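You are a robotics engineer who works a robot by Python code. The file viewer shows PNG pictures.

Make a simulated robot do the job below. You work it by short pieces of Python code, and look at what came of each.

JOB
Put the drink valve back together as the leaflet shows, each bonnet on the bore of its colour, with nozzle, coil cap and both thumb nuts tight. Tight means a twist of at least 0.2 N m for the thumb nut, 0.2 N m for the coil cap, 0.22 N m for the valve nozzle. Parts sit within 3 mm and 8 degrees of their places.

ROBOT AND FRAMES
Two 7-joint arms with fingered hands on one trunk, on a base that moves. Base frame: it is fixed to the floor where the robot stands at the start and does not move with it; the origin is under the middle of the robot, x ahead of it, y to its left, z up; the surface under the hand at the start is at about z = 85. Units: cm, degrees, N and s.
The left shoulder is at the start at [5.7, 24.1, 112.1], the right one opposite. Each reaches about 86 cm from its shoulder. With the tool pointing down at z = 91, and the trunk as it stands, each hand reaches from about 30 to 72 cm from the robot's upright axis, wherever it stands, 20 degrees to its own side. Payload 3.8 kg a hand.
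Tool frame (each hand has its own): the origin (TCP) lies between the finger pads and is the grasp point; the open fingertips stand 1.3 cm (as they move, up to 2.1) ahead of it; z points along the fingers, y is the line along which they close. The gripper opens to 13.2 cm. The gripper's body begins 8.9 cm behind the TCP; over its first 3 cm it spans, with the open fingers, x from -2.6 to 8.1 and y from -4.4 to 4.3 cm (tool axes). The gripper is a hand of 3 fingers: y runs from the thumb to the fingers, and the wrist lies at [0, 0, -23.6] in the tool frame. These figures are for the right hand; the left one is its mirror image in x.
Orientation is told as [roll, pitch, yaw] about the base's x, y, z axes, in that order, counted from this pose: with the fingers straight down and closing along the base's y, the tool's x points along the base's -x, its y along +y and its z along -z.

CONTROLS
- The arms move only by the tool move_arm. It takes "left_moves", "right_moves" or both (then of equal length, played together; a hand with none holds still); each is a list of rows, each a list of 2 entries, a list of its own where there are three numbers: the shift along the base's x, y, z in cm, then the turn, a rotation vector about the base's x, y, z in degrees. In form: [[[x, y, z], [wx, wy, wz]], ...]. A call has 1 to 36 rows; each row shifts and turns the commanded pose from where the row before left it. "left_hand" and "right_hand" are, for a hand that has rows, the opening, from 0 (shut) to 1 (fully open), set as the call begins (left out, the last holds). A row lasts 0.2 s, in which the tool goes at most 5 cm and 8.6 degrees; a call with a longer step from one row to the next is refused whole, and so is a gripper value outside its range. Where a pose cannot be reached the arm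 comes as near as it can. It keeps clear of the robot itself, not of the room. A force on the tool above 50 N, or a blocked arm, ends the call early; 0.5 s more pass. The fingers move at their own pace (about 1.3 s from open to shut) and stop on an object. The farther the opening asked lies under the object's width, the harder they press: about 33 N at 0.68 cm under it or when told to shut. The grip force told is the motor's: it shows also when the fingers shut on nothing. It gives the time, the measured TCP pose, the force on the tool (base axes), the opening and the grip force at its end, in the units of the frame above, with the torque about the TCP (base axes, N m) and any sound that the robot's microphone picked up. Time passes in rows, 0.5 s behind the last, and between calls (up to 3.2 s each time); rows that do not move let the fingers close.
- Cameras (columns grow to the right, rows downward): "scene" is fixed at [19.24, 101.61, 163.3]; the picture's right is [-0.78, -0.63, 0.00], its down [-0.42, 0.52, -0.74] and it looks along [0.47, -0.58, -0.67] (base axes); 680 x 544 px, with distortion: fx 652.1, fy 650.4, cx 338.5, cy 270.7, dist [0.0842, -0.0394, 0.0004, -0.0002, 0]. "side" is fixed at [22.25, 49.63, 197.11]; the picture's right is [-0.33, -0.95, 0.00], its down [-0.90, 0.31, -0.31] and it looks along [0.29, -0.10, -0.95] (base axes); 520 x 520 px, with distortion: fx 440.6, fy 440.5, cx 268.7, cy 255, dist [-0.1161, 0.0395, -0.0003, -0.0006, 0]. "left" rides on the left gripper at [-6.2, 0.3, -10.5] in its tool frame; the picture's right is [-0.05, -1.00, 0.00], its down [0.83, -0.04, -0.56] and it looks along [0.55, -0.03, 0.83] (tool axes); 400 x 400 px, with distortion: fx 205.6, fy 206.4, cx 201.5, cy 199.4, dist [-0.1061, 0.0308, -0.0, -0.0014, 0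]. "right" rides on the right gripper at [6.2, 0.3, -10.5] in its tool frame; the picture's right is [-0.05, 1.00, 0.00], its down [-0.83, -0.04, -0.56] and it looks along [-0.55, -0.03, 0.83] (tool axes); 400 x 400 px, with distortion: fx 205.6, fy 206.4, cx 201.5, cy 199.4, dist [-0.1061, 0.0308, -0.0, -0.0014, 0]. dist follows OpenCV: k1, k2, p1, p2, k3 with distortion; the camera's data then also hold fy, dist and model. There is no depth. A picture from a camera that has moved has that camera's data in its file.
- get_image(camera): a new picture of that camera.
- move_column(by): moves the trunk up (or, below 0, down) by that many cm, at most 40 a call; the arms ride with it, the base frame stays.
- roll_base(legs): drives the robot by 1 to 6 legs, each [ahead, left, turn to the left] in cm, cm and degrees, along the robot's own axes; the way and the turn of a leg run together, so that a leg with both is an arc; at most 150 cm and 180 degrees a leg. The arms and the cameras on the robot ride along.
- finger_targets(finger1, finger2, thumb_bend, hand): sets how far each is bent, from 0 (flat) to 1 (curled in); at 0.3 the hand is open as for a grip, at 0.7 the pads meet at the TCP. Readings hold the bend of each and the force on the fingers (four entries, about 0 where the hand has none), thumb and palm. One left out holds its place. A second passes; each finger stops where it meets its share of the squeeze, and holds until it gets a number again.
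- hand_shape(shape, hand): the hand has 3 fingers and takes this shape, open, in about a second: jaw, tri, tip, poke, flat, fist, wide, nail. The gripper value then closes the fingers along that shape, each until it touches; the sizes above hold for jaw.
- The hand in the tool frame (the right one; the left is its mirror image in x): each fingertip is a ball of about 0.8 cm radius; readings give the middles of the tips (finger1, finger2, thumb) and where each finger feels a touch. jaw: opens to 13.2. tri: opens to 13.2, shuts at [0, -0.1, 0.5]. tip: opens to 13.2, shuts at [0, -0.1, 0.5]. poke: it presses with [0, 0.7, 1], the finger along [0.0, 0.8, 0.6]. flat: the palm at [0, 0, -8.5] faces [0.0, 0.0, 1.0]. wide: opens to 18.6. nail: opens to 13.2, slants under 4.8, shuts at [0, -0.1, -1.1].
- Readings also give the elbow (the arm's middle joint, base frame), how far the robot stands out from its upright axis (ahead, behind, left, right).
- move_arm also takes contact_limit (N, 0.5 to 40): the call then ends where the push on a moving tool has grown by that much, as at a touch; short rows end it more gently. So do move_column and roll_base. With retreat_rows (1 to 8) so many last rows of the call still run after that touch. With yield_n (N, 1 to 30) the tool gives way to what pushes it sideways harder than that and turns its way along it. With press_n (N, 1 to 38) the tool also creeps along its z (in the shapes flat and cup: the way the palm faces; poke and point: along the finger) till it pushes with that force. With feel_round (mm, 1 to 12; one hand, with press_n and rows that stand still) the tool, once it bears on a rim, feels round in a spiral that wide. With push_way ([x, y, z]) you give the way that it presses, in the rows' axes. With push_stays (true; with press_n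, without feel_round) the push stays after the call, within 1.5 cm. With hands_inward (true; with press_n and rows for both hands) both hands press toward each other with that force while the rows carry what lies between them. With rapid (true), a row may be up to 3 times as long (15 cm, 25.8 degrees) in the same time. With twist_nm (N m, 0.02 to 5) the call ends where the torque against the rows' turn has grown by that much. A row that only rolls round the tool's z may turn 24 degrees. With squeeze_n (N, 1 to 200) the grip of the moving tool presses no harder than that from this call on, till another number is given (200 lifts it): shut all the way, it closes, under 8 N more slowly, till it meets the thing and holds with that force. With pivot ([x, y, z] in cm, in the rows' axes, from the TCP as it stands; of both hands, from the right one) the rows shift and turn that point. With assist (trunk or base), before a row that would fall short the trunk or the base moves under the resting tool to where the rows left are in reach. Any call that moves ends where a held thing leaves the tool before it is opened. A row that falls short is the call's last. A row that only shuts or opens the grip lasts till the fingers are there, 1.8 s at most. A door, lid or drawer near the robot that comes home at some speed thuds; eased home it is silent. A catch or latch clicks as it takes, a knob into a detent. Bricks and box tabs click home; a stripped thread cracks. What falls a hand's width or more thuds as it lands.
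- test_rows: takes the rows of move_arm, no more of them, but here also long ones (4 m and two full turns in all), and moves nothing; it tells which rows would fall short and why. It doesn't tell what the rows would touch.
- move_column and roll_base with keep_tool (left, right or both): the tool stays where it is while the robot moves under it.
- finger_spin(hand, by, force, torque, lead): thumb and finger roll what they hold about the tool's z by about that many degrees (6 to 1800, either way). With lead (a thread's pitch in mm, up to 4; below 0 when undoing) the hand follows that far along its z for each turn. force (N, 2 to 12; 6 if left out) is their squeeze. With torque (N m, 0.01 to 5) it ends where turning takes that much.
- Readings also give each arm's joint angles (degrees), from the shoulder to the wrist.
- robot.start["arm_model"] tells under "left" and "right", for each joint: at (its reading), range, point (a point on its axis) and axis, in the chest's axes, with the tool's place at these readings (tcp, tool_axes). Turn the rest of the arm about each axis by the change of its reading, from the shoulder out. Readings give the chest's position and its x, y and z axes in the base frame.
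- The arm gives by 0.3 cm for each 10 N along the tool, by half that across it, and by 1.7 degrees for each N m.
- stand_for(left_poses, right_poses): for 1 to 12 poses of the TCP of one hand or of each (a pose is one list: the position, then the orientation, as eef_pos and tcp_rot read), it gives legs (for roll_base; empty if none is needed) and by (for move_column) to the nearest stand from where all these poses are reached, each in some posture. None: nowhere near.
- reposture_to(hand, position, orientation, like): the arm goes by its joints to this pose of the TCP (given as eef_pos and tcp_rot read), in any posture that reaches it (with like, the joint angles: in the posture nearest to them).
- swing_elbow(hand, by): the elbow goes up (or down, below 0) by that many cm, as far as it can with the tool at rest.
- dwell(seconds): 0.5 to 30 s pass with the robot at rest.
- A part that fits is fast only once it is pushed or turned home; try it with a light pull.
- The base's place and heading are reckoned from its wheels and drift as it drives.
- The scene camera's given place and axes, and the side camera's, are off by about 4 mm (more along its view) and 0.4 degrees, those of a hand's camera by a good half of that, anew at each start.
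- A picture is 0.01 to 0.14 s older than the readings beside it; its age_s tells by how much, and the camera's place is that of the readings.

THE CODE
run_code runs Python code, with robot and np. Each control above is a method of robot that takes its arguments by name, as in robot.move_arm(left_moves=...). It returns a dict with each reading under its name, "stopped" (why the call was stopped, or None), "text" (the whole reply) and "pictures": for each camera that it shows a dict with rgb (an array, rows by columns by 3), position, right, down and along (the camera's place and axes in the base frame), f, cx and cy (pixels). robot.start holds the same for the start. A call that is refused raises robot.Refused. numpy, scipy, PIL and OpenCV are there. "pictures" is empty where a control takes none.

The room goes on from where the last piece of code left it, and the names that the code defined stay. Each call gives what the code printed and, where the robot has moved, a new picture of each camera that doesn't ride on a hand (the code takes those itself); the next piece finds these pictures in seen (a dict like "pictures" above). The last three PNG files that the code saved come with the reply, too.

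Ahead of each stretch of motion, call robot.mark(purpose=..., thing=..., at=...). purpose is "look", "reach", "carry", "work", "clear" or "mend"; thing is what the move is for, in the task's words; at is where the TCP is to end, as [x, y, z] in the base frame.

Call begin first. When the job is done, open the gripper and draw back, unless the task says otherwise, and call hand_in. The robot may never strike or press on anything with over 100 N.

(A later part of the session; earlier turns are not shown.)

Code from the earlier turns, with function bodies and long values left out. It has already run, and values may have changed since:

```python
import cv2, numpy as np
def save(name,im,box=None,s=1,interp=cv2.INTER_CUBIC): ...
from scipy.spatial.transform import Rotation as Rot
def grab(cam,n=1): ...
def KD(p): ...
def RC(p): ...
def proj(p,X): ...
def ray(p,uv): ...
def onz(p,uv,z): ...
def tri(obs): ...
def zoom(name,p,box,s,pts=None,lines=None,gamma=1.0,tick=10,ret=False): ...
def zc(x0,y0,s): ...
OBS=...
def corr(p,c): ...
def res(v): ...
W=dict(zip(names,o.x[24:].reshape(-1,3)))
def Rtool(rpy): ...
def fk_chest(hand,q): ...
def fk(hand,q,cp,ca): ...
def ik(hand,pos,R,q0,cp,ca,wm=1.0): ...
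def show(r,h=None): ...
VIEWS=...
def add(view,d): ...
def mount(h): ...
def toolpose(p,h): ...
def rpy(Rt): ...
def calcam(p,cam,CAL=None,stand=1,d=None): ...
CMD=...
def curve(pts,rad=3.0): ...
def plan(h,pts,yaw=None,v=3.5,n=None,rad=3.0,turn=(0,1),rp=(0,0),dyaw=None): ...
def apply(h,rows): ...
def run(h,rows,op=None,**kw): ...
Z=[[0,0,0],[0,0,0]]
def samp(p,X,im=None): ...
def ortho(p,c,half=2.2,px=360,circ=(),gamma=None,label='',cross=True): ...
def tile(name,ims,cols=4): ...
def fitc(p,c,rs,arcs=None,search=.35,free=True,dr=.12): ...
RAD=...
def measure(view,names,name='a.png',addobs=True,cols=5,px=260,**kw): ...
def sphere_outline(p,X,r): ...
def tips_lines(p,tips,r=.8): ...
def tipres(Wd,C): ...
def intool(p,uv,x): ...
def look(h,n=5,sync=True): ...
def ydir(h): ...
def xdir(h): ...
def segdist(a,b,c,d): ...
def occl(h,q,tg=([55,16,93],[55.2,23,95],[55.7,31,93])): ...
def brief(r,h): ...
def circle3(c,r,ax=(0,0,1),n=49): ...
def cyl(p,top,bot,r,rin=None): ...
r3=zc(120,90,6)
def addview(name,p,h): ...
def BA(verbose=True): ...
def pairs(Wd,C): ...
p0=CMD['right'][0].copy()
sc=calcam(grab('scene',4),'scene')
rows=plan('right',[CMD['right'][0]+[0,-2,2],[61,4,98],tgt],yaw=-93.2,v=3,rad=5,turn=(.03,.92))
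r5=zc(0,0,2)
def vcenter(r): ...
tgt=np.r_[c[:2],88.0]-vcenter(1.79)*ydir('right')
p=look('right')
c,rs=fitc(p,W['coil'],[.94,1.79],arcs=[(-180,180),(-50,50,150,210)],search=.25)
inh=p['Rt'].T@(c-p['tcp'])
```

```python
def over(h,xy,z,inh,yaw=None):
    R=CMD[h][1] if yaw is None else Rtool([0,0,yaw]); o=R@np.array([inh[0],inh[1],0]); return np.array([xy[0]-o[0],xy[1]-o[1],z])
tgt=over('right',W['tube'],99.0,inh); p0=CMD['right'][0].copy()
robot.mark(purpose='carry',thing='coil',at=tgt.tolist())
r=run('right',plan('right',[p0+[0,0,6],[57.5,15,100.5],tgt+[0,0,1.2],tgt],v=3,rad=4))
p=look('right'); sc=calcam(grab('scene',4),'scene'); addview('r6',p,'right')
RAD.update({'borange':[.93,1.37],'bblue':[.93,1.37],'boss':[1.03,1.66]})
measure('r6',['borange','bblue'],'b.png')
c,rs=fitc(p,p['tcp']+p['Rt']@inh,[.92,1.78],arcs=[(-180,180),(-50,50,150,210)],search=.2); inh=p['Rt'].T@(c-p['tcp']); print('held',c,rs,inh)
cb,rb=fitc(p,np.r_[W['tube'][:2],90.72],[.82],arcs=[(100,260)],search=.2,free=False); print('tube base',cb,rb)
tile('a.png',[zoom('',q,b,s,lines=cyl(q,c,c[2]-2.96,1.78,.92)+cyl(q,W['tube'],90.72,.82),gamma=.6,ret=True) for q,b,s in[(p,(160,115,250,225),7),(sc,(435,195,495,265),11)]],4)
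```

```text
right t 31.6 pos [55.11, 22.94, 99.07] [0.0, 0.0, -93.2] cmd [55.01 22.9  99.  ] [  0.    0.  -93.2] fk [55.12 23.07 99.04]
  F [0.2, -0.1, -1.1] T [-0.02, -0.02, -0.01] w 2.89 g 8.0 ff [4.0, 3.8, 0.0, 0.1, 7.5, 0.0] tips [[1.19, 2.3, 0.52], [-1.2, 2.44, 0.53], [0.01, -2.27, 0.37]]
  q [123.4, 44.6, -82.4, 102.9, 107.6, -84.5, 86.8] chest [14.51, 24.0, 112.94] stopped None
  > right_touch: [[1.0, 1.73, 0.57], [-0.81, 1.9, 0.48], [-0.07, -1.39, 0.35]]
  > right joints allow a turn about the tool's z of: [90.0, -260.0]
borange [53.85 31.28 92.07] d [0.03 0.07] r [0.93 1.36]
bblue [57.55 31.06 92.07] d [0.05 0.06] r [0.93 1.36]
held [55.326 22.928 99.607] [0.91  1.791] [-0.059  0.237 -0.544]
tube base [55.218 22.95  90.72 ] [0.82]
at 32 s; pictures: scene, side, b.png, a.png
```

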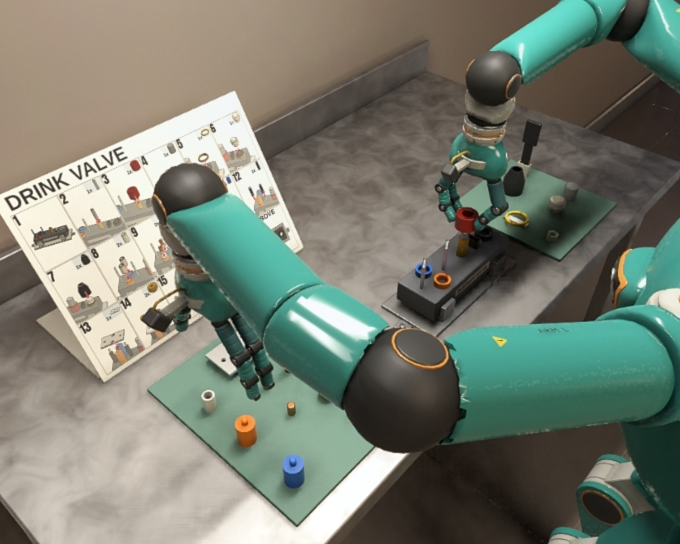

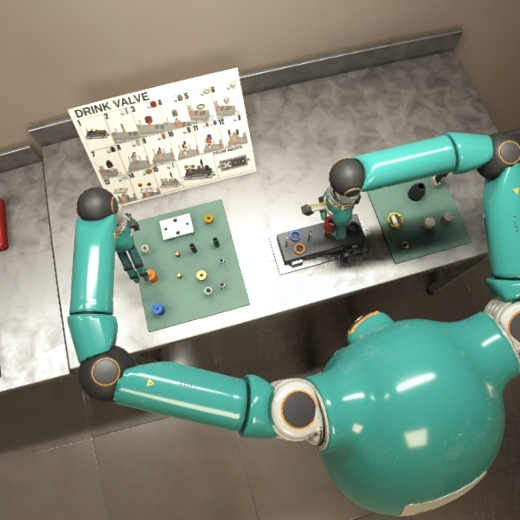

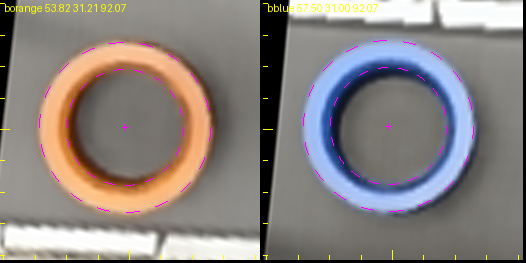

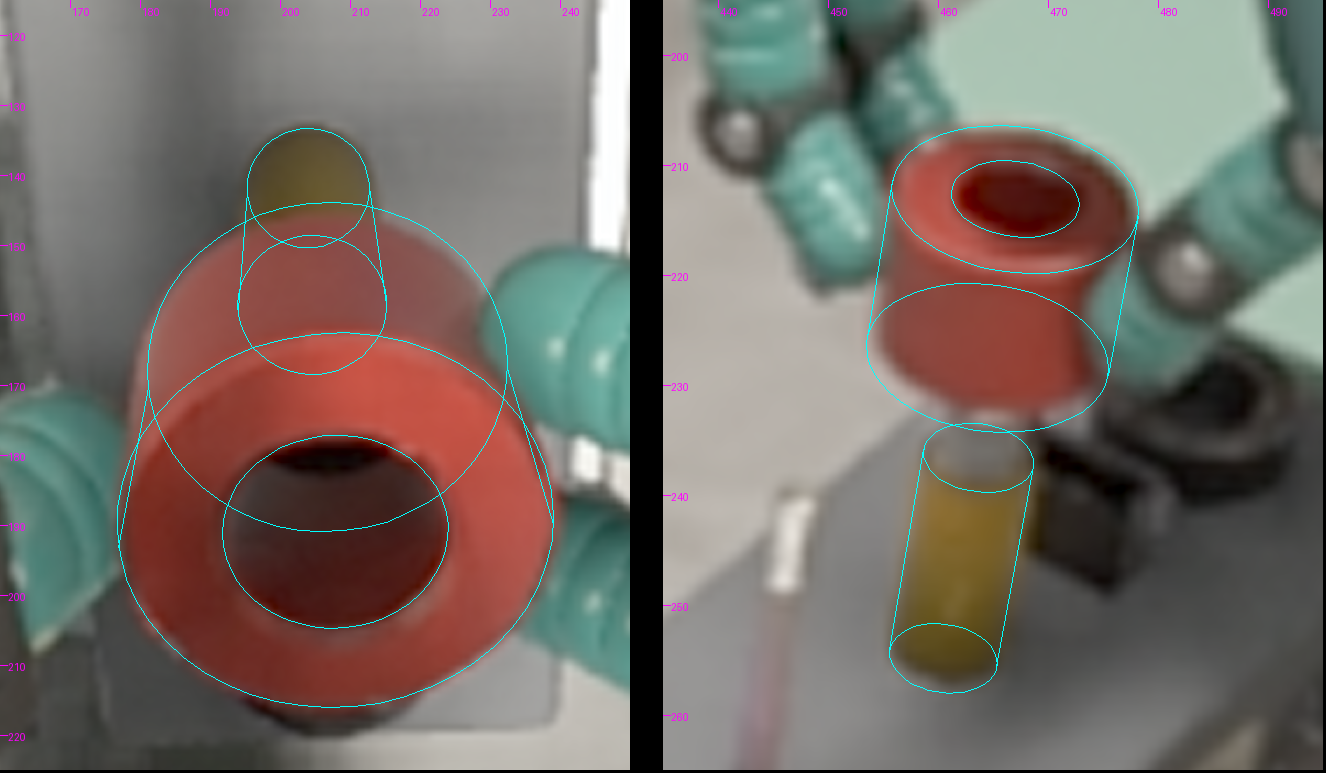

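```python
cb2,rb2=fitc(p,c-[0,0,2.8],[1.79],arcs=[(105,160,200,280)],search=.2,free=False); print('coil bottom',cb2)
p0=CMD['right'][0].copy(); d=np.r_[(cb-cb2)[:2],0]*[1,.5,0]; d2=np.r_[(cb-c)[:2],0]; print(d,d2)
tgt=p0+d2; tgt[2]=92.7
robot.mark(purpose='carry',thing='coil',at=tgt.tolist())
r=run('right',plan('right',[p0+d+[0,0,-.8],p0+d+[0,0,-2.4],tgt],v=.6,rad=.5),contact_limit=4)
p=look('right'); sc=calcam(grab('scene',4),'scene')
tile('a.png',[zoom('',p,(140,120,270,240),5,gamma=.6,ret=True),zoom('',sc,(430,200,500,275),8,gamma=.6,ret=True)])
```

```text
coil bottom [55.251 22.887 96.807]
[-0.033  0.031  0.   ] [-0.108  0.022  0.   ]
right t 35.0 pos [55.0, 22.81, 93.13] [0.1, 0.1, -93.1] cmd [54.98 23.02 92.7 ] [  0.    0.  -93.2] fk [54.99 22.98 93.22]
  F [0.7, 0.9, -0.9] T [0.05, -0.02, 0.0] w 2.92 g 7.6 ff [4.5, 4.5, 0.1, 0.0, 7.5, 0.0] tips [[1.19, 2.3, 0.52], [-1.25, 2.36, 0.46], [0.01, -2.27, 0.37]]
  q [119.4, 43.2, -86.4, 105.3, 102.0, -79.1, 88.9] chest [14.63, 23.95, 112.83] stopped stopped in row 13 (right hand): the force on the tool changed by as much as was asked; the commanded pose now lies on the row's line, as far along as the tool got
  > right_touch: [[0.9, 1.79, 0.49], [-0.81, 1.89, 0.54], [-0.17, -1.52, 0.39]]
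  > right joints allow a turn about the tool's z of: [120.0, -260.0]
  > stopped in row 13 (right hand): the force on the tool changed by as much as was asked; the commanded pose now lies on the row's line, as far along as the tool got
at 35 s; pictures: scene, side, a.png
```

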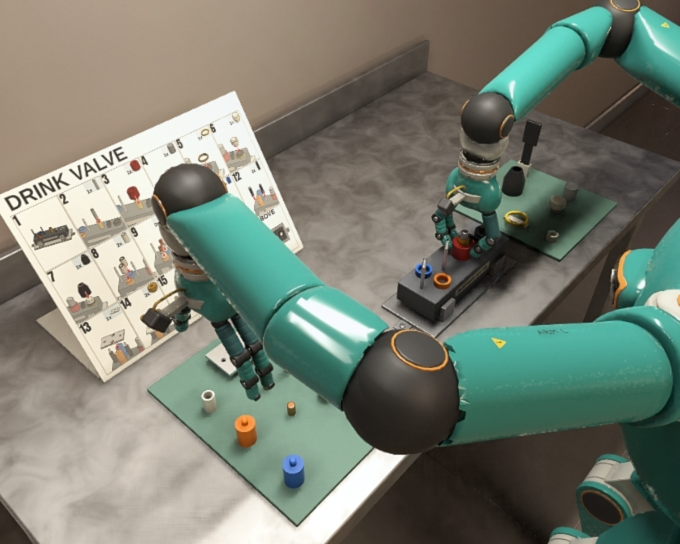

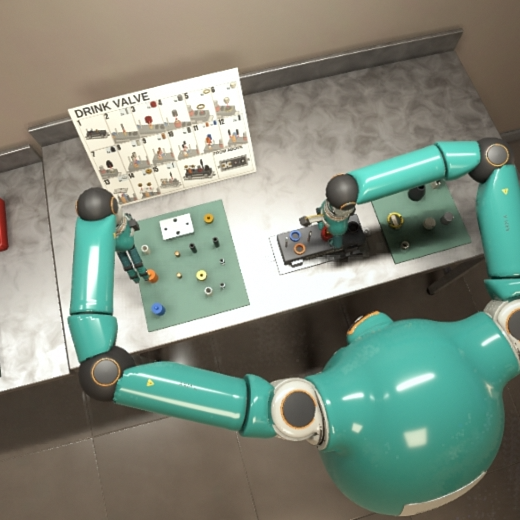

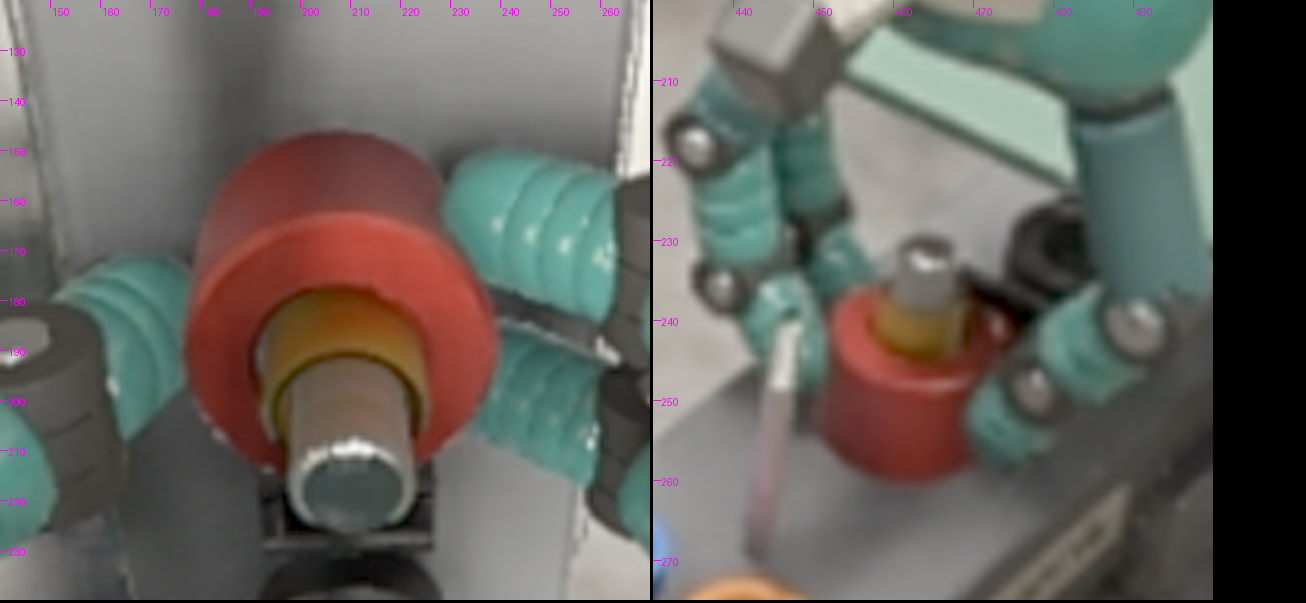

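```python
p0=CMD['right'][0].copy(); print(p0)
tgt=np.r_[W['cap'][:2],92.3]
rows=[Z]+plan('right',[p0+[0,0,7.5],[50.5,-3,100],tgt+[0,0,3],tgt],yaw=30,v=3,rad=4,turn=(.12,.95))
print(len(rows),robot.test_rows(right_moves=rows)['text'])
robot.mark(purpose='reach',thing='coil cap',at=tgt.tolist())
r=run('right',rows,op=4.0)
p=look('right'); addview('r7',p,'right'); sc=calcam(grab('scene',4),'scene')
measure('r7',['cap','diff'],'b.png',search=.3)
tile('a.png',[zoom('',p,(0,0,400,400),1.6,gamma=.7,ret=True,tick=50),zoom('',sc,(430,200,500,275),8,gamma=.6,ret=True,lines=cyl(sc,np.r_[W['tube'][:2],93.65],90.72,1.79))])
```

```text
[54.906 22.914 93.207]
21 every row is in reach
right fingertips at the last pose, as now bent (base frame): [[47.9, -9.5, 91.7], [50.0, -8.3, 91.7], [51.2, -12.8, 91.8]]
right t 40.5 pos [49.99, -10.89, 92.13] [-0.3, 0.0, 29.9] cmd [ 50.1  -10.93  92.3 ] [ 0.  0. 30.] fk [ 50.13 -10.88  92.13]
  F [0.1, 0.1, -0.8] T [0.01, -0.01, -0.01] w 3.91 g 0.0 ff [0.0, 0.0, 0.0, 0.0, 0.1, 0.2] tips [[1.2, 2.79, 0.54], [-1.14, 2.92, 0.53], [0.0, -2.91, 0.47]]
  q [91.5, 102.0, -73.5, 126.8, 99.2, -78.3, -73.6] chest [14.53, 23.91, 113.0] stopped None
  > right joints allow a turn about the tool's z of: [240.0, -90.0]
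cap [ 50.1  -11.12  88.71] d [ 0.  -0.2] r [1.31]
diff [50.82 -5.76 88.35] d [ 0.54 -0.34] r [1.41]
at 40 s; pictures: scene, side, b.png, a.png
```

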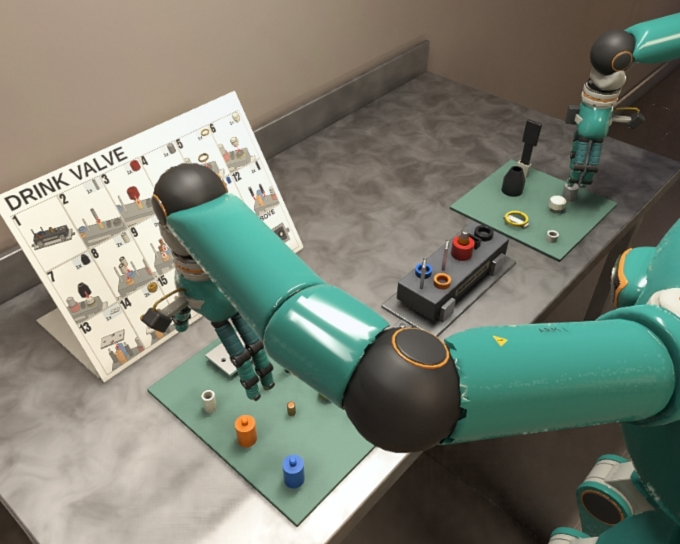

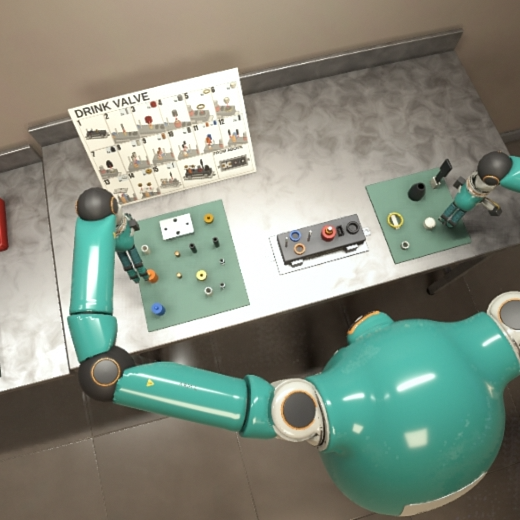

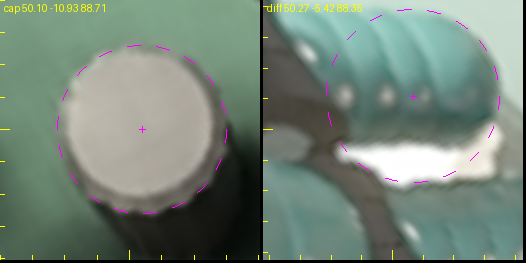

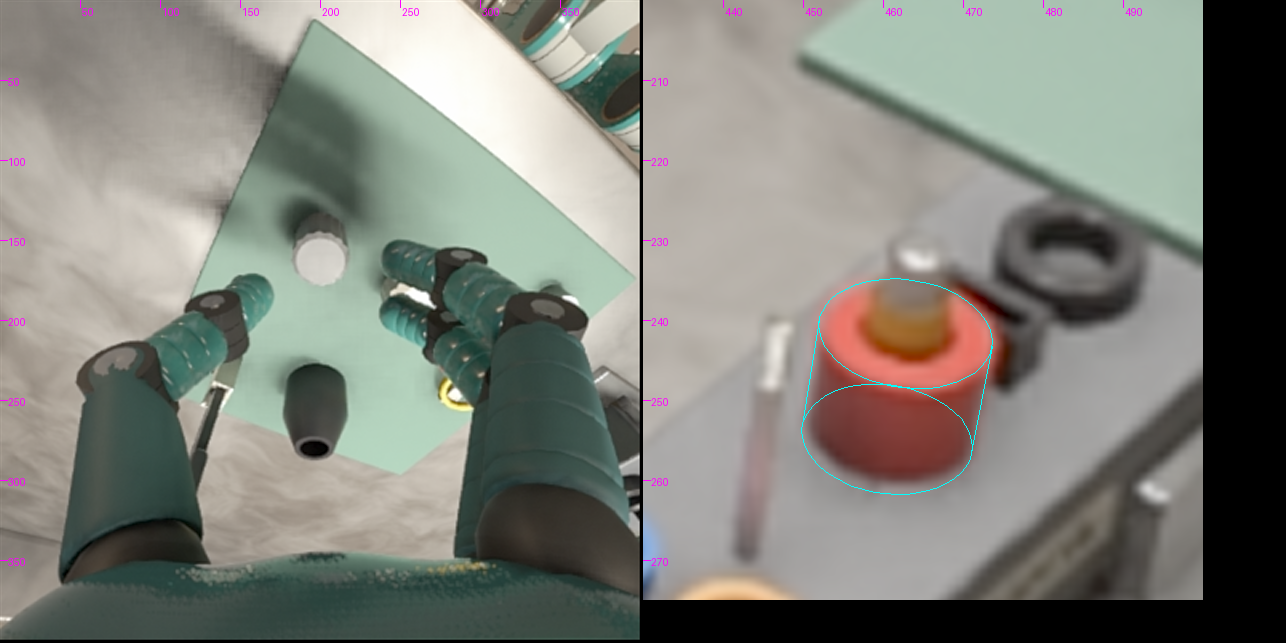

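```python
del OBS['diff']['r7']
c,rs=fitc(p,[50.21,-11.06,88.71],[1.17],search=.06); print(c,rs); add('r7',{'cap':proj(p,c)[0]})
tgt=np.r_[c[:2],88.4]-vcenter(1.3)*ydir('right')
robot.mark(purpose='reach',thing='coil cap',at=tgt.tolist())
r=run('right',plan('right',[tgt+[0,0,2],tgt],v=1.5))
r=run('right',[Z],op=0,squeeze_n=10)
p=look('right')
c,rs=fitc(p,c,[1.17],search=.15); inh=p['Rt'].T@(c-p['tcp']); print(c,rs,'in hand',inh)
tile('a.png',[ortho(p,c,2.2,400,[(c[0],c[1],x) for x in rs]),zoom('',p,(150,130,260,230),5,gamma=.7,ret=True,lines=cyl(p,c-[0,0,.25],85.7,1.3))])
```

```text
[ 50.204 -11.067  88.71 ] [1.133]
right t 41.7 pos [50.35, -11.07, 88.42] [-0.2, 0.0, 29.8] cmd [ 50.3  -11.23  88.4 ] [ 0.  0. 30.] fk [ 50.45 -11.28  88.5 ]
  F [0.4, 0.1, -0.3] T [-0.01, 0.03, -0.01] w 3.91 g 0.0 ff [0.0, 0.2, 0.0, 0.0, 0.1, 0.0] tips [[1.2, 2.79, 0.54], [-1.14, 2.92, 0.53], [0.0, -2.91, 0.47]]
  q [87.2, 100.1, -75.5, 125.9, 94.6, -73.8, -73.3] chest [14.53, 23.91, 113.0] stopped None
  > right joints allow a turn about the tool's z of: [240.0, -90.0]
right t 43.2 pos [50.34, -11.07, 88.41] [-0.3, -0.1, 29.8] cmd [ 50.3  -11.23  88.4 ] [ 0.  0. 30.] fk [ 50.44 -11.2   88.49]
  F [-0.6, 0.0, 0.2] T [-0.03, 0.01, -0.03] w 1.91 g 10.0 ff [4.7, 4.6, 0.0, 0.1, 9.0, 0.0] tips [[1.21, 1.91, 0.51], [-1.26, 1.71, 0.46], [0.0, -1.58, 0.35]]
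  q [87.2, 100.1, -75.5, 126.0, 94.6, -73.7, -73.2] chest [14.53, 23.91, 112.99] stopped None
  > left_mean force: [0.07, -0.34, 0.07]
  > right_mean force: [0.0, 0.03, 0.1]
  > right_touch: [[0.9, 1.42, 0.56], [-0.76, 1.25, 0.47], [-0.1, -1.0, 0.4]]
  > right joints allow a turn about the tool's z of: [240.0, -90.0]
[ 50.164 -10.849  88.71 ] [1.166] in hand [-0.041  0.345 -0.254]
at 43 s; pictures: scene, side, a.png
```

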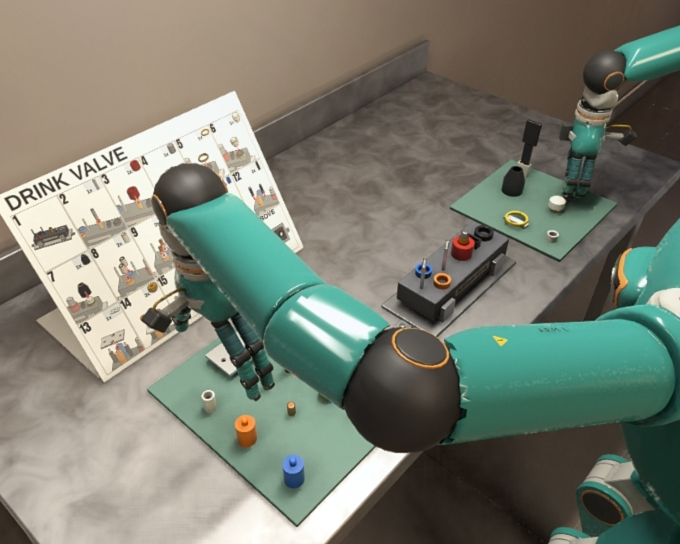

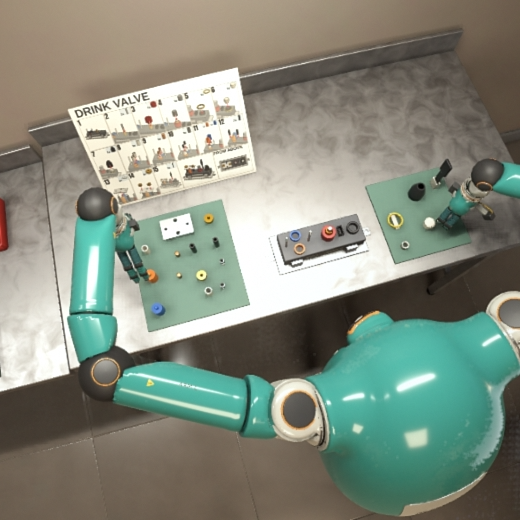

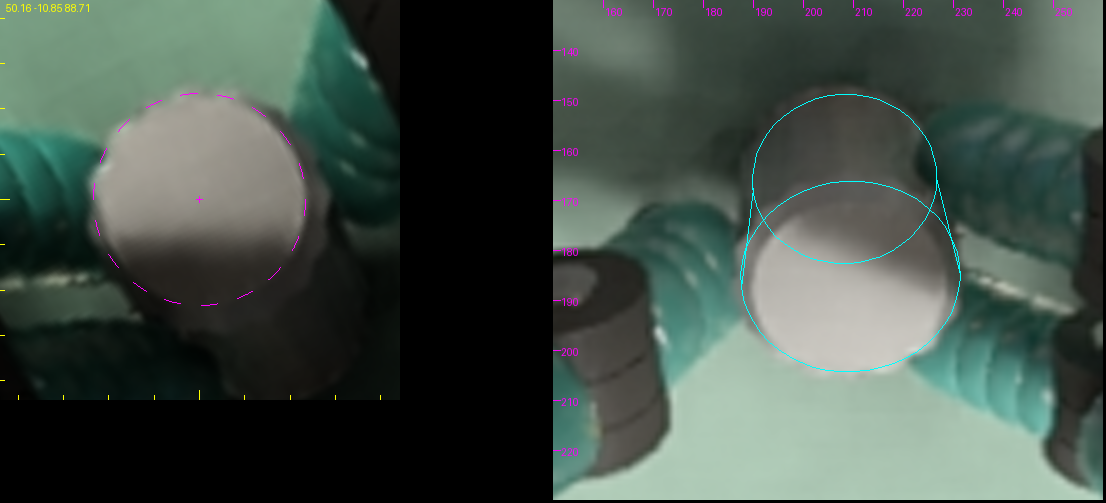

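```python
tgt=over('right',W['tube'],99.5,[0,.27],yaw=150); p0=CMD['right'][0].copy()
rows=plan('right',[p0+[0,0,8],[53.5,13,101.5],tgt+[0,0,1.5],tgt],yaw=150,v=3,rad=5,turn=(.1,.95))
print(len(rows),robot.test_rows(right_moves=rows)['text'])
robot.mark(purpose='carry',thing='coil cap',at=tgt.tolist())
r=run('right',rows)
p=look('right'); sc=calcam(grab('scene',6),'scene'); sd=calcam(grab('side',6),'side'); addview('r8',p,'right')
c,rs=fitc(p,p['tcp']+p['Rt']@inh,[1.17],search=.15); inh=p['Rt'].T@(c-p['tcp']); print('held',c,rs,inh)
tile('a.png',[zoom('',q,b,s,lines=(cyl(q,c-[0,0,.25],c[2]-3.0,1.3)+cyl(q,np.r_[W['tube'][:2],93.65],90.85,1.79)) if k else None,gamma=.6,ret=True) for k in(0,1) for q,b,s in[(p,(170,115,245,215),6),(sc,(445,195,490,265),9)]],4)
```

```text
19 every row is in reach
right fingertips at the last pose, as now bent (base frame): [[55.5, 20.8, 99.0], [53.5, 22.2, 99.0], [56.2, 24.4, 99.1]]
right t 47.4 pos [55.32, 23.15, 99.55] [-0.2, 0.1, 150.1] cmd [55.33 23.13 99.5 ] [  0.   0. 150.] fk [55.41 23.26 99.43]
  F [-0.3, 0.0, 0.0] T [0.0, 0.01, 0.0] w 1.91 g 11.0 ff [4.8, 4.6, 0.1, 0.0, 9.1, 0.0] tips [[1.21, 1.91, 0.51], [-1.26, 1.71, 0.46], [0.0, -1.58, 0.35]]
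  q [115.1, 42.2, -69.6, 101.8, 101.4, -94.9, -154.5] chest [14.6, 24.03, 112.57] stopped None
  > right_touch: [[0.9, 1.41, 0.51], [-0.83, 1.23, 0.56], [0.02, -1.02, 0.34]]
  > right joints allow a turn about the tool's z of: [360.0, -10.0]
held [55.145 22.914 99.752] [1.165] [-0.064  0.309 -0.254]
at 47 s; pictures: scene, side, a.png
```

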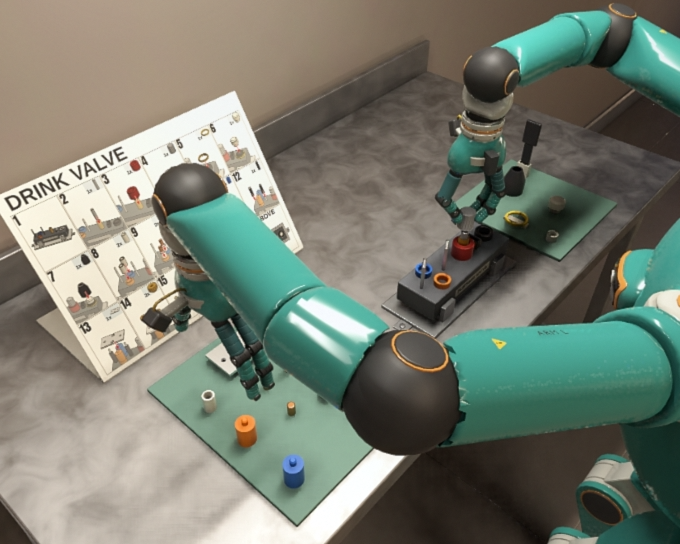

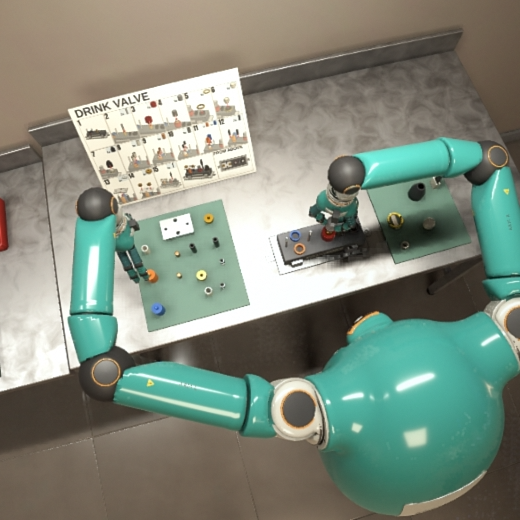

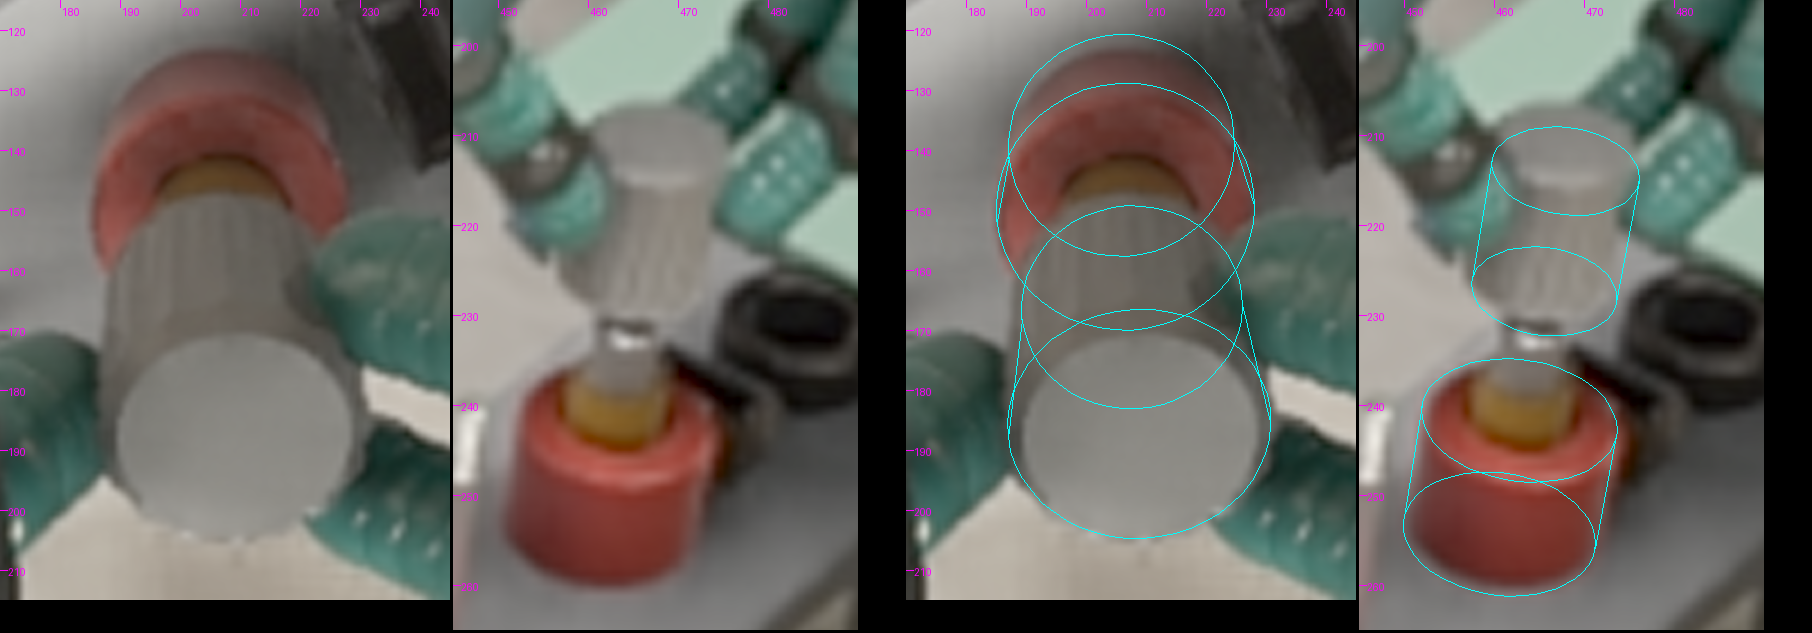

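```python
measure('r8',['boss','borange','bblue'],'b.png',search=.3,addobs=False)
save('a.png',zoom('',p,(40,0,400,300),4,gamma=.6,ret=True,tick=20))
print(tri([(p,(209.3,187.7)),(sc,(467.3,210.9))]))
```

```text
boss [54.71 16.1  91.8 ] d [-0.09  0.04] r [1.08 1.69]
borange [54.1  30.82 92.07] d [ 0.29 -0.39] r [0.98 1.38]
bblue [57.51 30.9  92.07] d [ 0.01 -0.1 ] r [0.93 1.32]
(array([55.355, 22.813, 99.97 ]), [array([-0.61, -0.29]), array([ 0.24, -0.04])])
at 47 s; pictures: b.png, a.png
```

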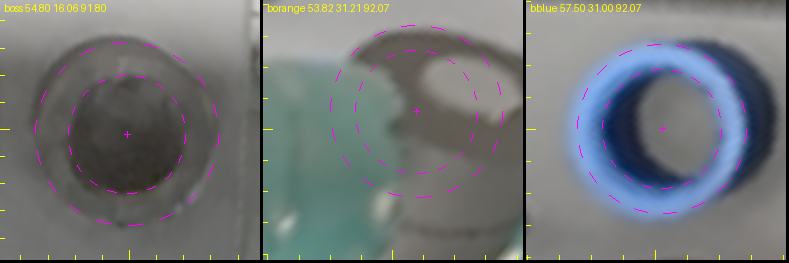

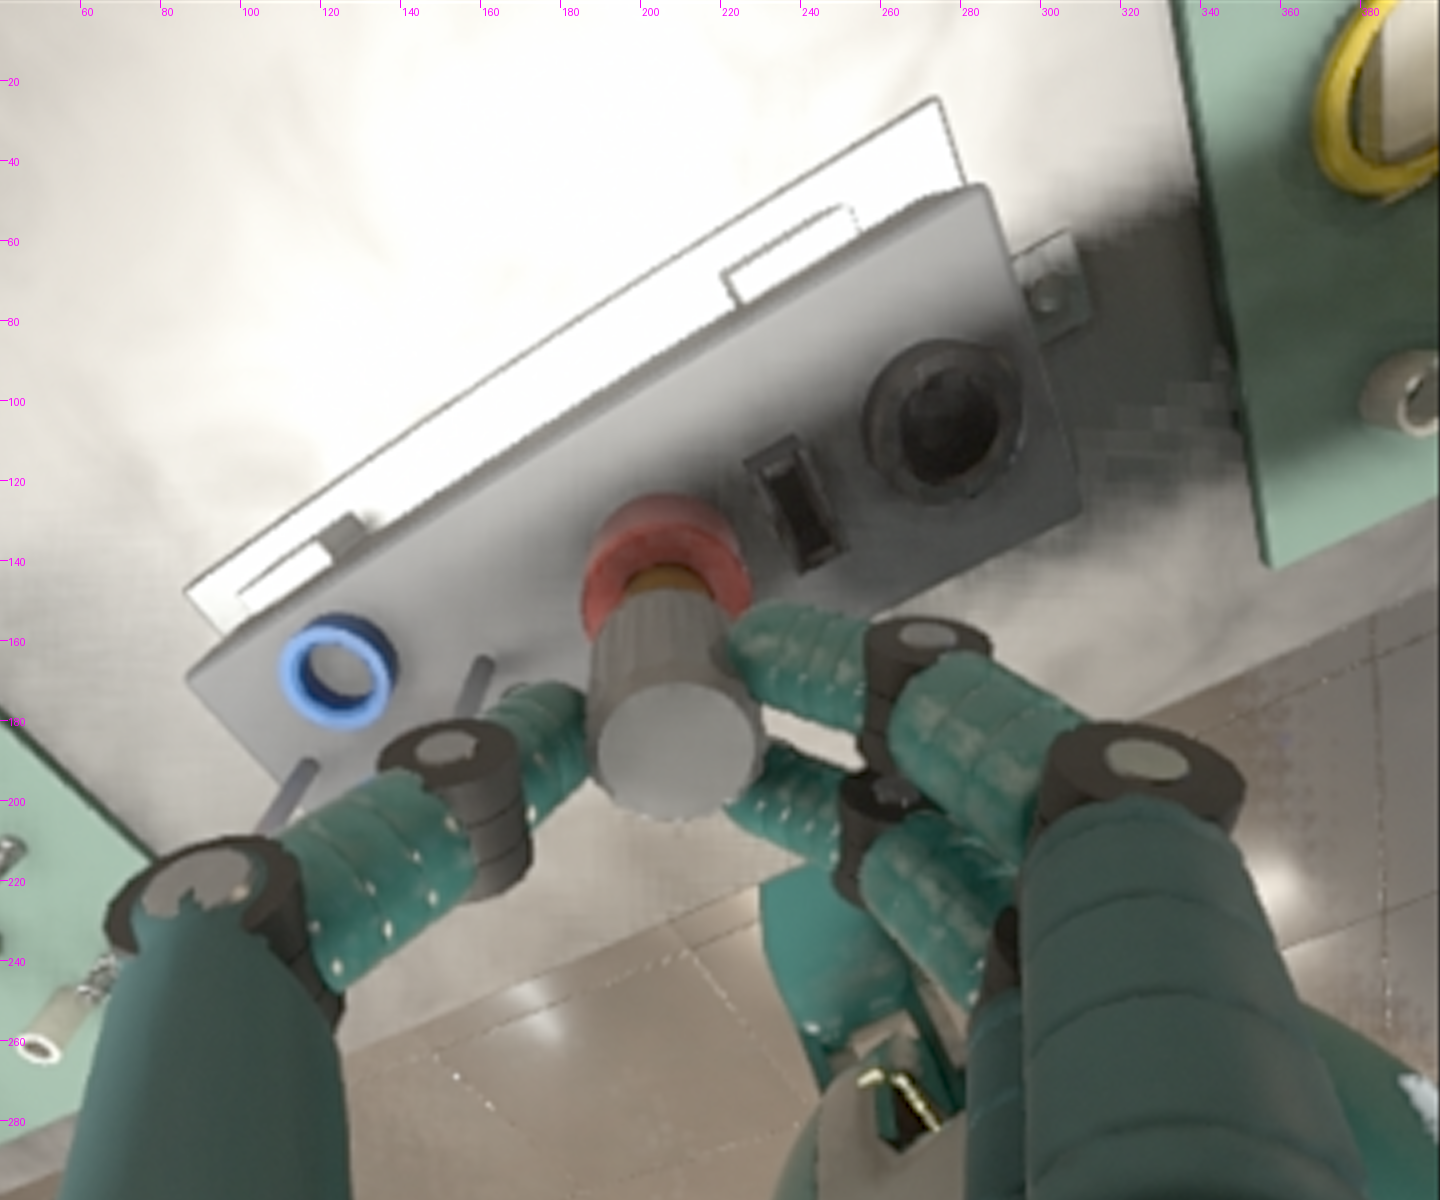

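```python
measure('r8',['boss','bblue'],'b.png',search=.2)
r8=zc(40,0,4)
add('r8',{'bodyFR':r8(986,184),'bodyFL':r8(186,680),'bodyNR':r8(1084,514),'mR_NL':r8(1270,568),'capheld':(209.3,187.7)}); add('scene',{'capheld':(467.3,210.9)})
add('r4',{'plT':(208.6,160.7)}); add('scene',{'plT':(463.8,232.0)})
add('r3',{'bodyFR':r3(24,499),'bodyFL':r3(1197,452)})
BA(['tube','plT','capheld','boss','bblue','borange','studL','studR','bodyNL','bodyFR','bodyFL','bodyNR','mR_NL','coil','cap','diff','nozzle','oring','plunger'])
sc=calcam(sc,'scene'); p=calcam(VIEWS['r8']['p'],'right',d=DV['r8'])
c=W['capheld']; print('in hand',p['Rt'].T@(c-p['tcp']),p['tcp'])
cc,rc=fitc(p,np.r_[W['tube'][:2],93.7],[1.79],arcs=[(80,130,230,280)],search=.25,free=False); print('coil top',cc)
cc,rc=fitc(p,np.r_[W['tube'][:2],93.7],[.92],arcs=[(120,240)],search=.25,free=False); print('coil hole',cc)
for dz in(3.0,3.2):
    cb,rb=fitc(p,c-[0,0,dz],[1.3],arcs=[(90,225)],search=.3,free=False); print('cap bottom',cb)
tile('a.png',[zoom('',q,b,s,lines=(cyl(q,c-[0,0,.25],cb,1.3)+cyl(q,np.r_[W['tube'][:2],93.7],90.9,1.79)),gamma=.6,ret=True) for q,b,s in[(p,(170,115,245,215),7),(sc,(445,195,490,265),10)]],4)
```

```text
boss [54.71 16.1  91.8 ] d [-0.09  0.04] r [1.08 1.69]
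bblue [57.51 30.9  92.07] d [ 0.01 -0.1 ] r [0.93 1.32]
scene [-0.138  0.024  0.424  0.051  0.368 -0.187] sd [0.16 0.11 0.2  0.08 0.11 0.06]
side [-0.093  0.16   0.111  0.197 -0.242 -0.036] sd [0.24 0.24 0.14 0.11 0.13 0.06]
right [-0.1   -0.103 -0.013  0.052 -0.205 -0.012] sd [0.05 0.03 0.07 0.08 0.12 0.08]
left [ 0.253  0.068  0.383  0.137  0.122 -0.227] sd [0.04 0.05 0.05 0.11 0.12 0.09]
cost 67.1 505 {'r5': [-0.03, 0.0, -0.04, 0.0, -0.0, -0.01], 'r6': [-0.0, -0.06, -0.01, -0.01, 0.0, 0.0], 'r7': [-0.05, 0.03, -0.01, 0.0, 0.0, 0.0], 'r8': [0.09, 0.0, 0.04, 0.01, -0.01, 0.02]}
coil     [62.42  1.11 88.51] sd [0.05 0.05 0.09] {}
oring    [54.49  2.76 86.97] sd [0.05 0.04 0.09] {}
nozzle   [60.06 -6.42 91.01] sd [0.05 0.06 0.09] {}
diff     [50.31 -5.43 88.37] sd [0.06 0.1  0.13] {}
cap      [ 50.18 -11.02  88.65] sd [0.05 0.06 0.09] {}
plunger  [47.    3.19 90.61] sd [0.05 0.04 0.09] {}
boss     [54.8  16.11 91.87] sd [0.04 0.04 0.08] {}
tube     [55.21 22.89 94.76] sd [0.05 0.05 0.09] {}
bblue    [57.53 30.97 92.03] sd [0.04 0.04 0.08] {}
borange  [53.83 31.19 92.03] sd [0.04 0.04 0.08] {}
studR    [55.54 28.12 97.21] sd [0.05 0.04 0.1 ] {}
studL    [55.85 34.17 97.21] sd [0.06 0.07 0.1 ] {}
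bodyFL   [59.57 35.17 90.85] sd [0.04 0.05 0.07] {'r3': [-0.7, -1.0]}
bodyNL   [52.23 35.6  90.83] sd [0.06 0.08 0.08] {}
bodyNR   [50.95 13.91 90.84] sd [0.04 0.04 0.07] {'scene': [0.2, -0.9]}
bodyFR   [58.32 13.46 90.84] sd [0.04 0.04 0.08] {}
mR_NL    [43.36  7.35 85.56] sd [0.04 0.05 0.07] {}
capheld  [55.38 22.81 99.97] sd [0.04 0.04 0.07] {}
plT      [55.34 22.82 95.61] sd [0.06 0.06 0.1 ] {}
in hand [ 0.12   0.324 -0.44 ] [55.442 23.154 99.535]
coil top [55.151 22.996 93.7  ]
coil hole [55.196 22.878 93.7  ]
cap bottom [55.446 22.85  96.975]
cap bottom [55.375 22.87  96.775]
at 47 s; pictures: b.png, a.png
```

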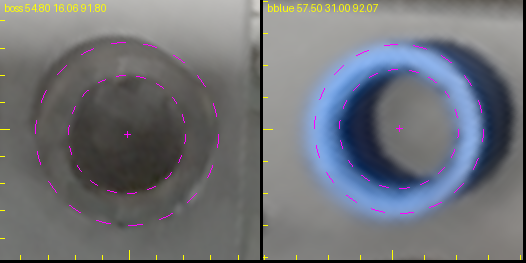

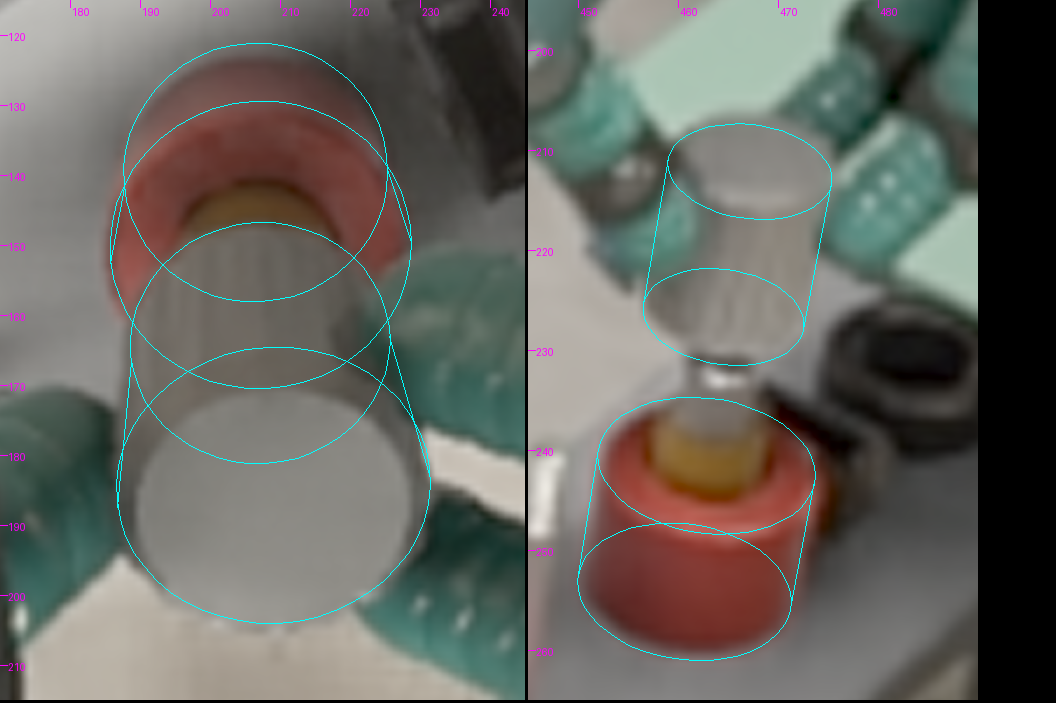

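```python
p0=CMD['right'][0].copy(); d=np.array([-.19,.05,0]); tgt=p0+d; tgt[2]=96.0
robot.mark(purpose='carry',thing='coil cap',at=(tgt+[0,0,.8]).tolist())
r=run('right',plan('right',[p0+d+[0,0,-.7],tgt],v=.4,rad=.4),contact_limit=4)
p=look('right'); sc=calcam(grab('scene',4),'scene')
c,rs=fitc(p,p['tcp']+p['Rt']@[.12,.324,-.44],[1.15],search=.15); inh=p['Rt'].T@(c-p['tcp']); print('held',c,rs,inh)
tile('a.png',[zoom('',q,b,s,gamma=.6,ret=True) for q,b,s in[(p,(170,115,245,215),7),(sc,(445,195,490,265),10)]],4)
```

```text
right t 50.0 pos [55.21, 23.2, 96.83] [-0.3, 0.1, 150.0] cmd [55.16 23.2  96.  ] [  0.   0. 150.] fk [55.22 23.28 96.7 ]
  F [0.3, 0.2, 0.5] T [0.01, 0.02, 0.0] w 1.99 g 10.3 ff [5.3, 4.8, 0.1, 0.1, 9.7, 0.0] tips [[1.18, 1.75, 0.37], [-1.26, 1.71, 0.46], [0.02, -1.66, 0.34]]
  q [112.4, 41.8, -70.8, 103.5, 98.5, -92.9, -153.4] chest [14.6, 24.04, 112.57] stopped stopped in row 10 (right hand): the force on the tool changed by as much as was asked; the commanded pose now lies on the row's line, as far along as the tool got
  > right_touch: [[0.83, 1.36, 0.39], [-0.84, 1.22, 0.48], [0.01, -1.07, 0.34]]
  > right joints allow a turn about the tool's z of: [360.0, -20.0]
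  > stopped in row 10 (right hand): the force on the tool changed by as much as was asked; the commanded pose now lies on the row's line, as far along as the tool got
held [55.031 23.011 97.197] [1.146] [-0.001  0.228 -0.44 ]
at 50 s; pictures: scene, side, a.png
```

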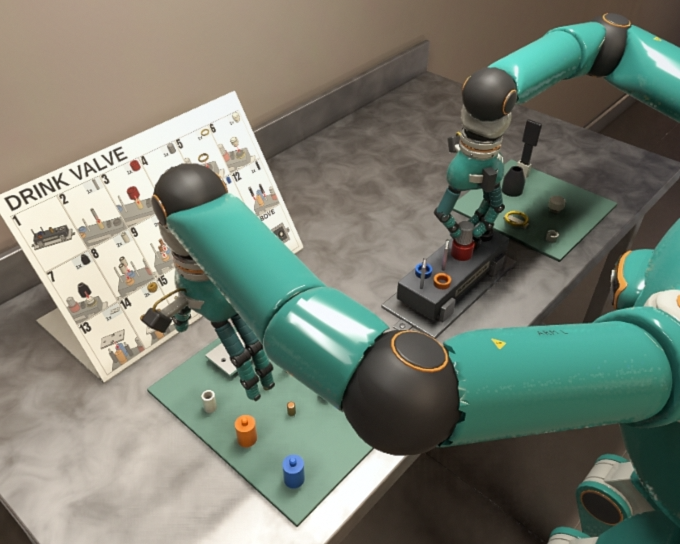

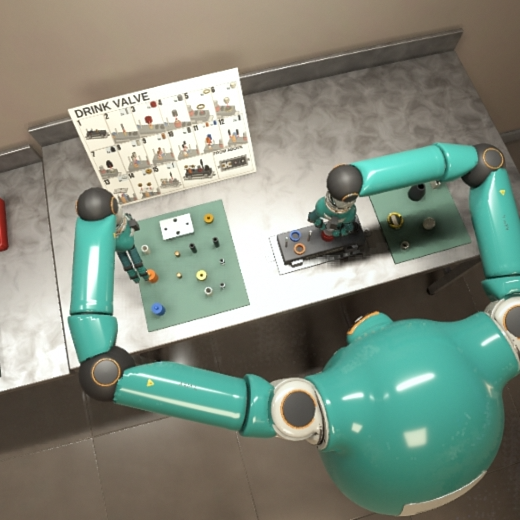

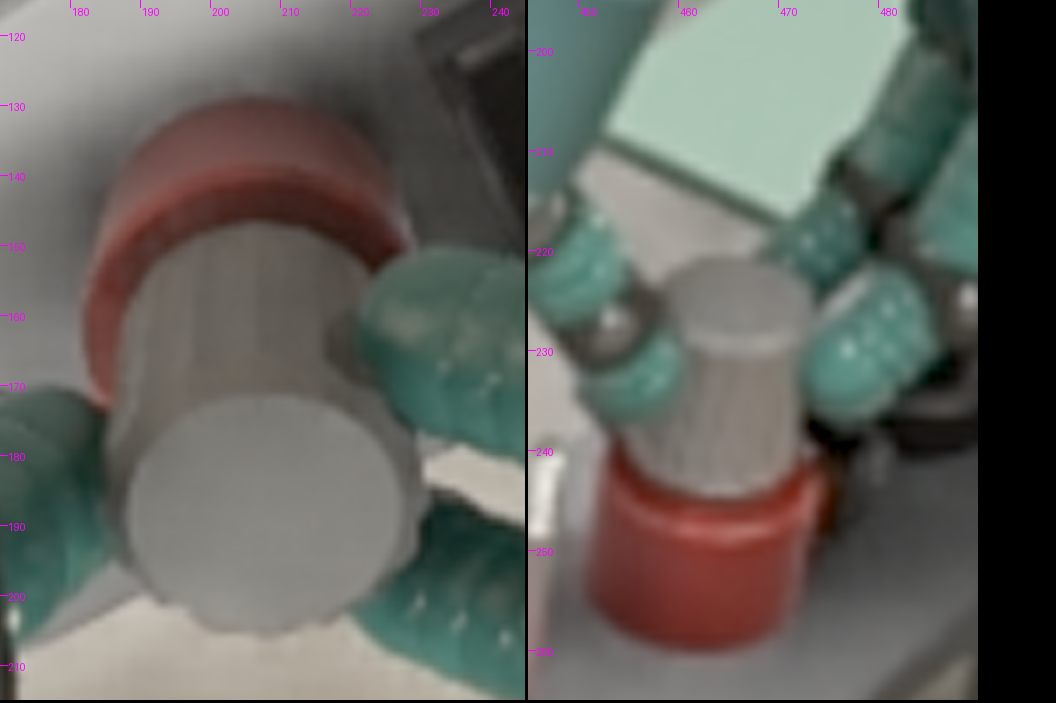

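```python
def resync(h,r=None):
    p=look(h); CMD[h][1]=Rot.from_euler('z',rpy(p['Rt'])[2]-rpy(CMD[h][1])[2],degrees=True).as_matrix()@CMD[h][1]; return p
piv=CMD['right'][1]@np.array([.08,.25,0])
robot.mark(purpose='work',thing='coil cap',at=CMD['right'][0].tolist())
rows=[[[0,0,0],[0,0,-8.5]]]*36
r=run('right',rows,op=0,squeeze_n=20,press_n=4,twist_nm=0.15,pivot=piv.tolist())
p=resync('right'); sc=calcam(grab('scene',4),'scene'); print(p['tcp'],rpy(p['Rt']))
tile('a.png',[zoom('',q,b,s,gamma=.6,ret=True) for q,b,s in[(p,(160,115,255,215),7),(sc,(435,195,500,265),10)]],4)
```

```text
right t 57.6 pos [55.0, 23.16, 96.68] [0.2, 0.1, -156.0] cmd [55.15 23.21 96.76] [   0.    0. -156.] fk [54.94 23.17 96.53]
  F [1.0, 0.7, 3.2] T [-0.04, 0.02, 0.04] w 1.89 g 19.9 ff [12.0, 9.7, 0.1, 0.0, 18.9, 0.0] tips [[1.18, 1.75, 0.37], [-1.24, 1.58, 0.46], [-0.1, -1.65, 0.35]]
  q [119.0, 43.6, -79.6, 104.3, 103.1, -85.9, 151.8] chest [14.6, 24.05, 112.57] stopped None
  > right_touch: [[0.89, 1.44, 0.37], [-0.82, 1.3, 0.46], [0.0, -0.97, 0.27]]
  > right joints allow a turn about the tool's z of: [20.0, -320.0]
[54.922 23.115 96.581] [   0.239    0.021 -156.004]
at 58 s; pictures: scene, side, a.png
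```

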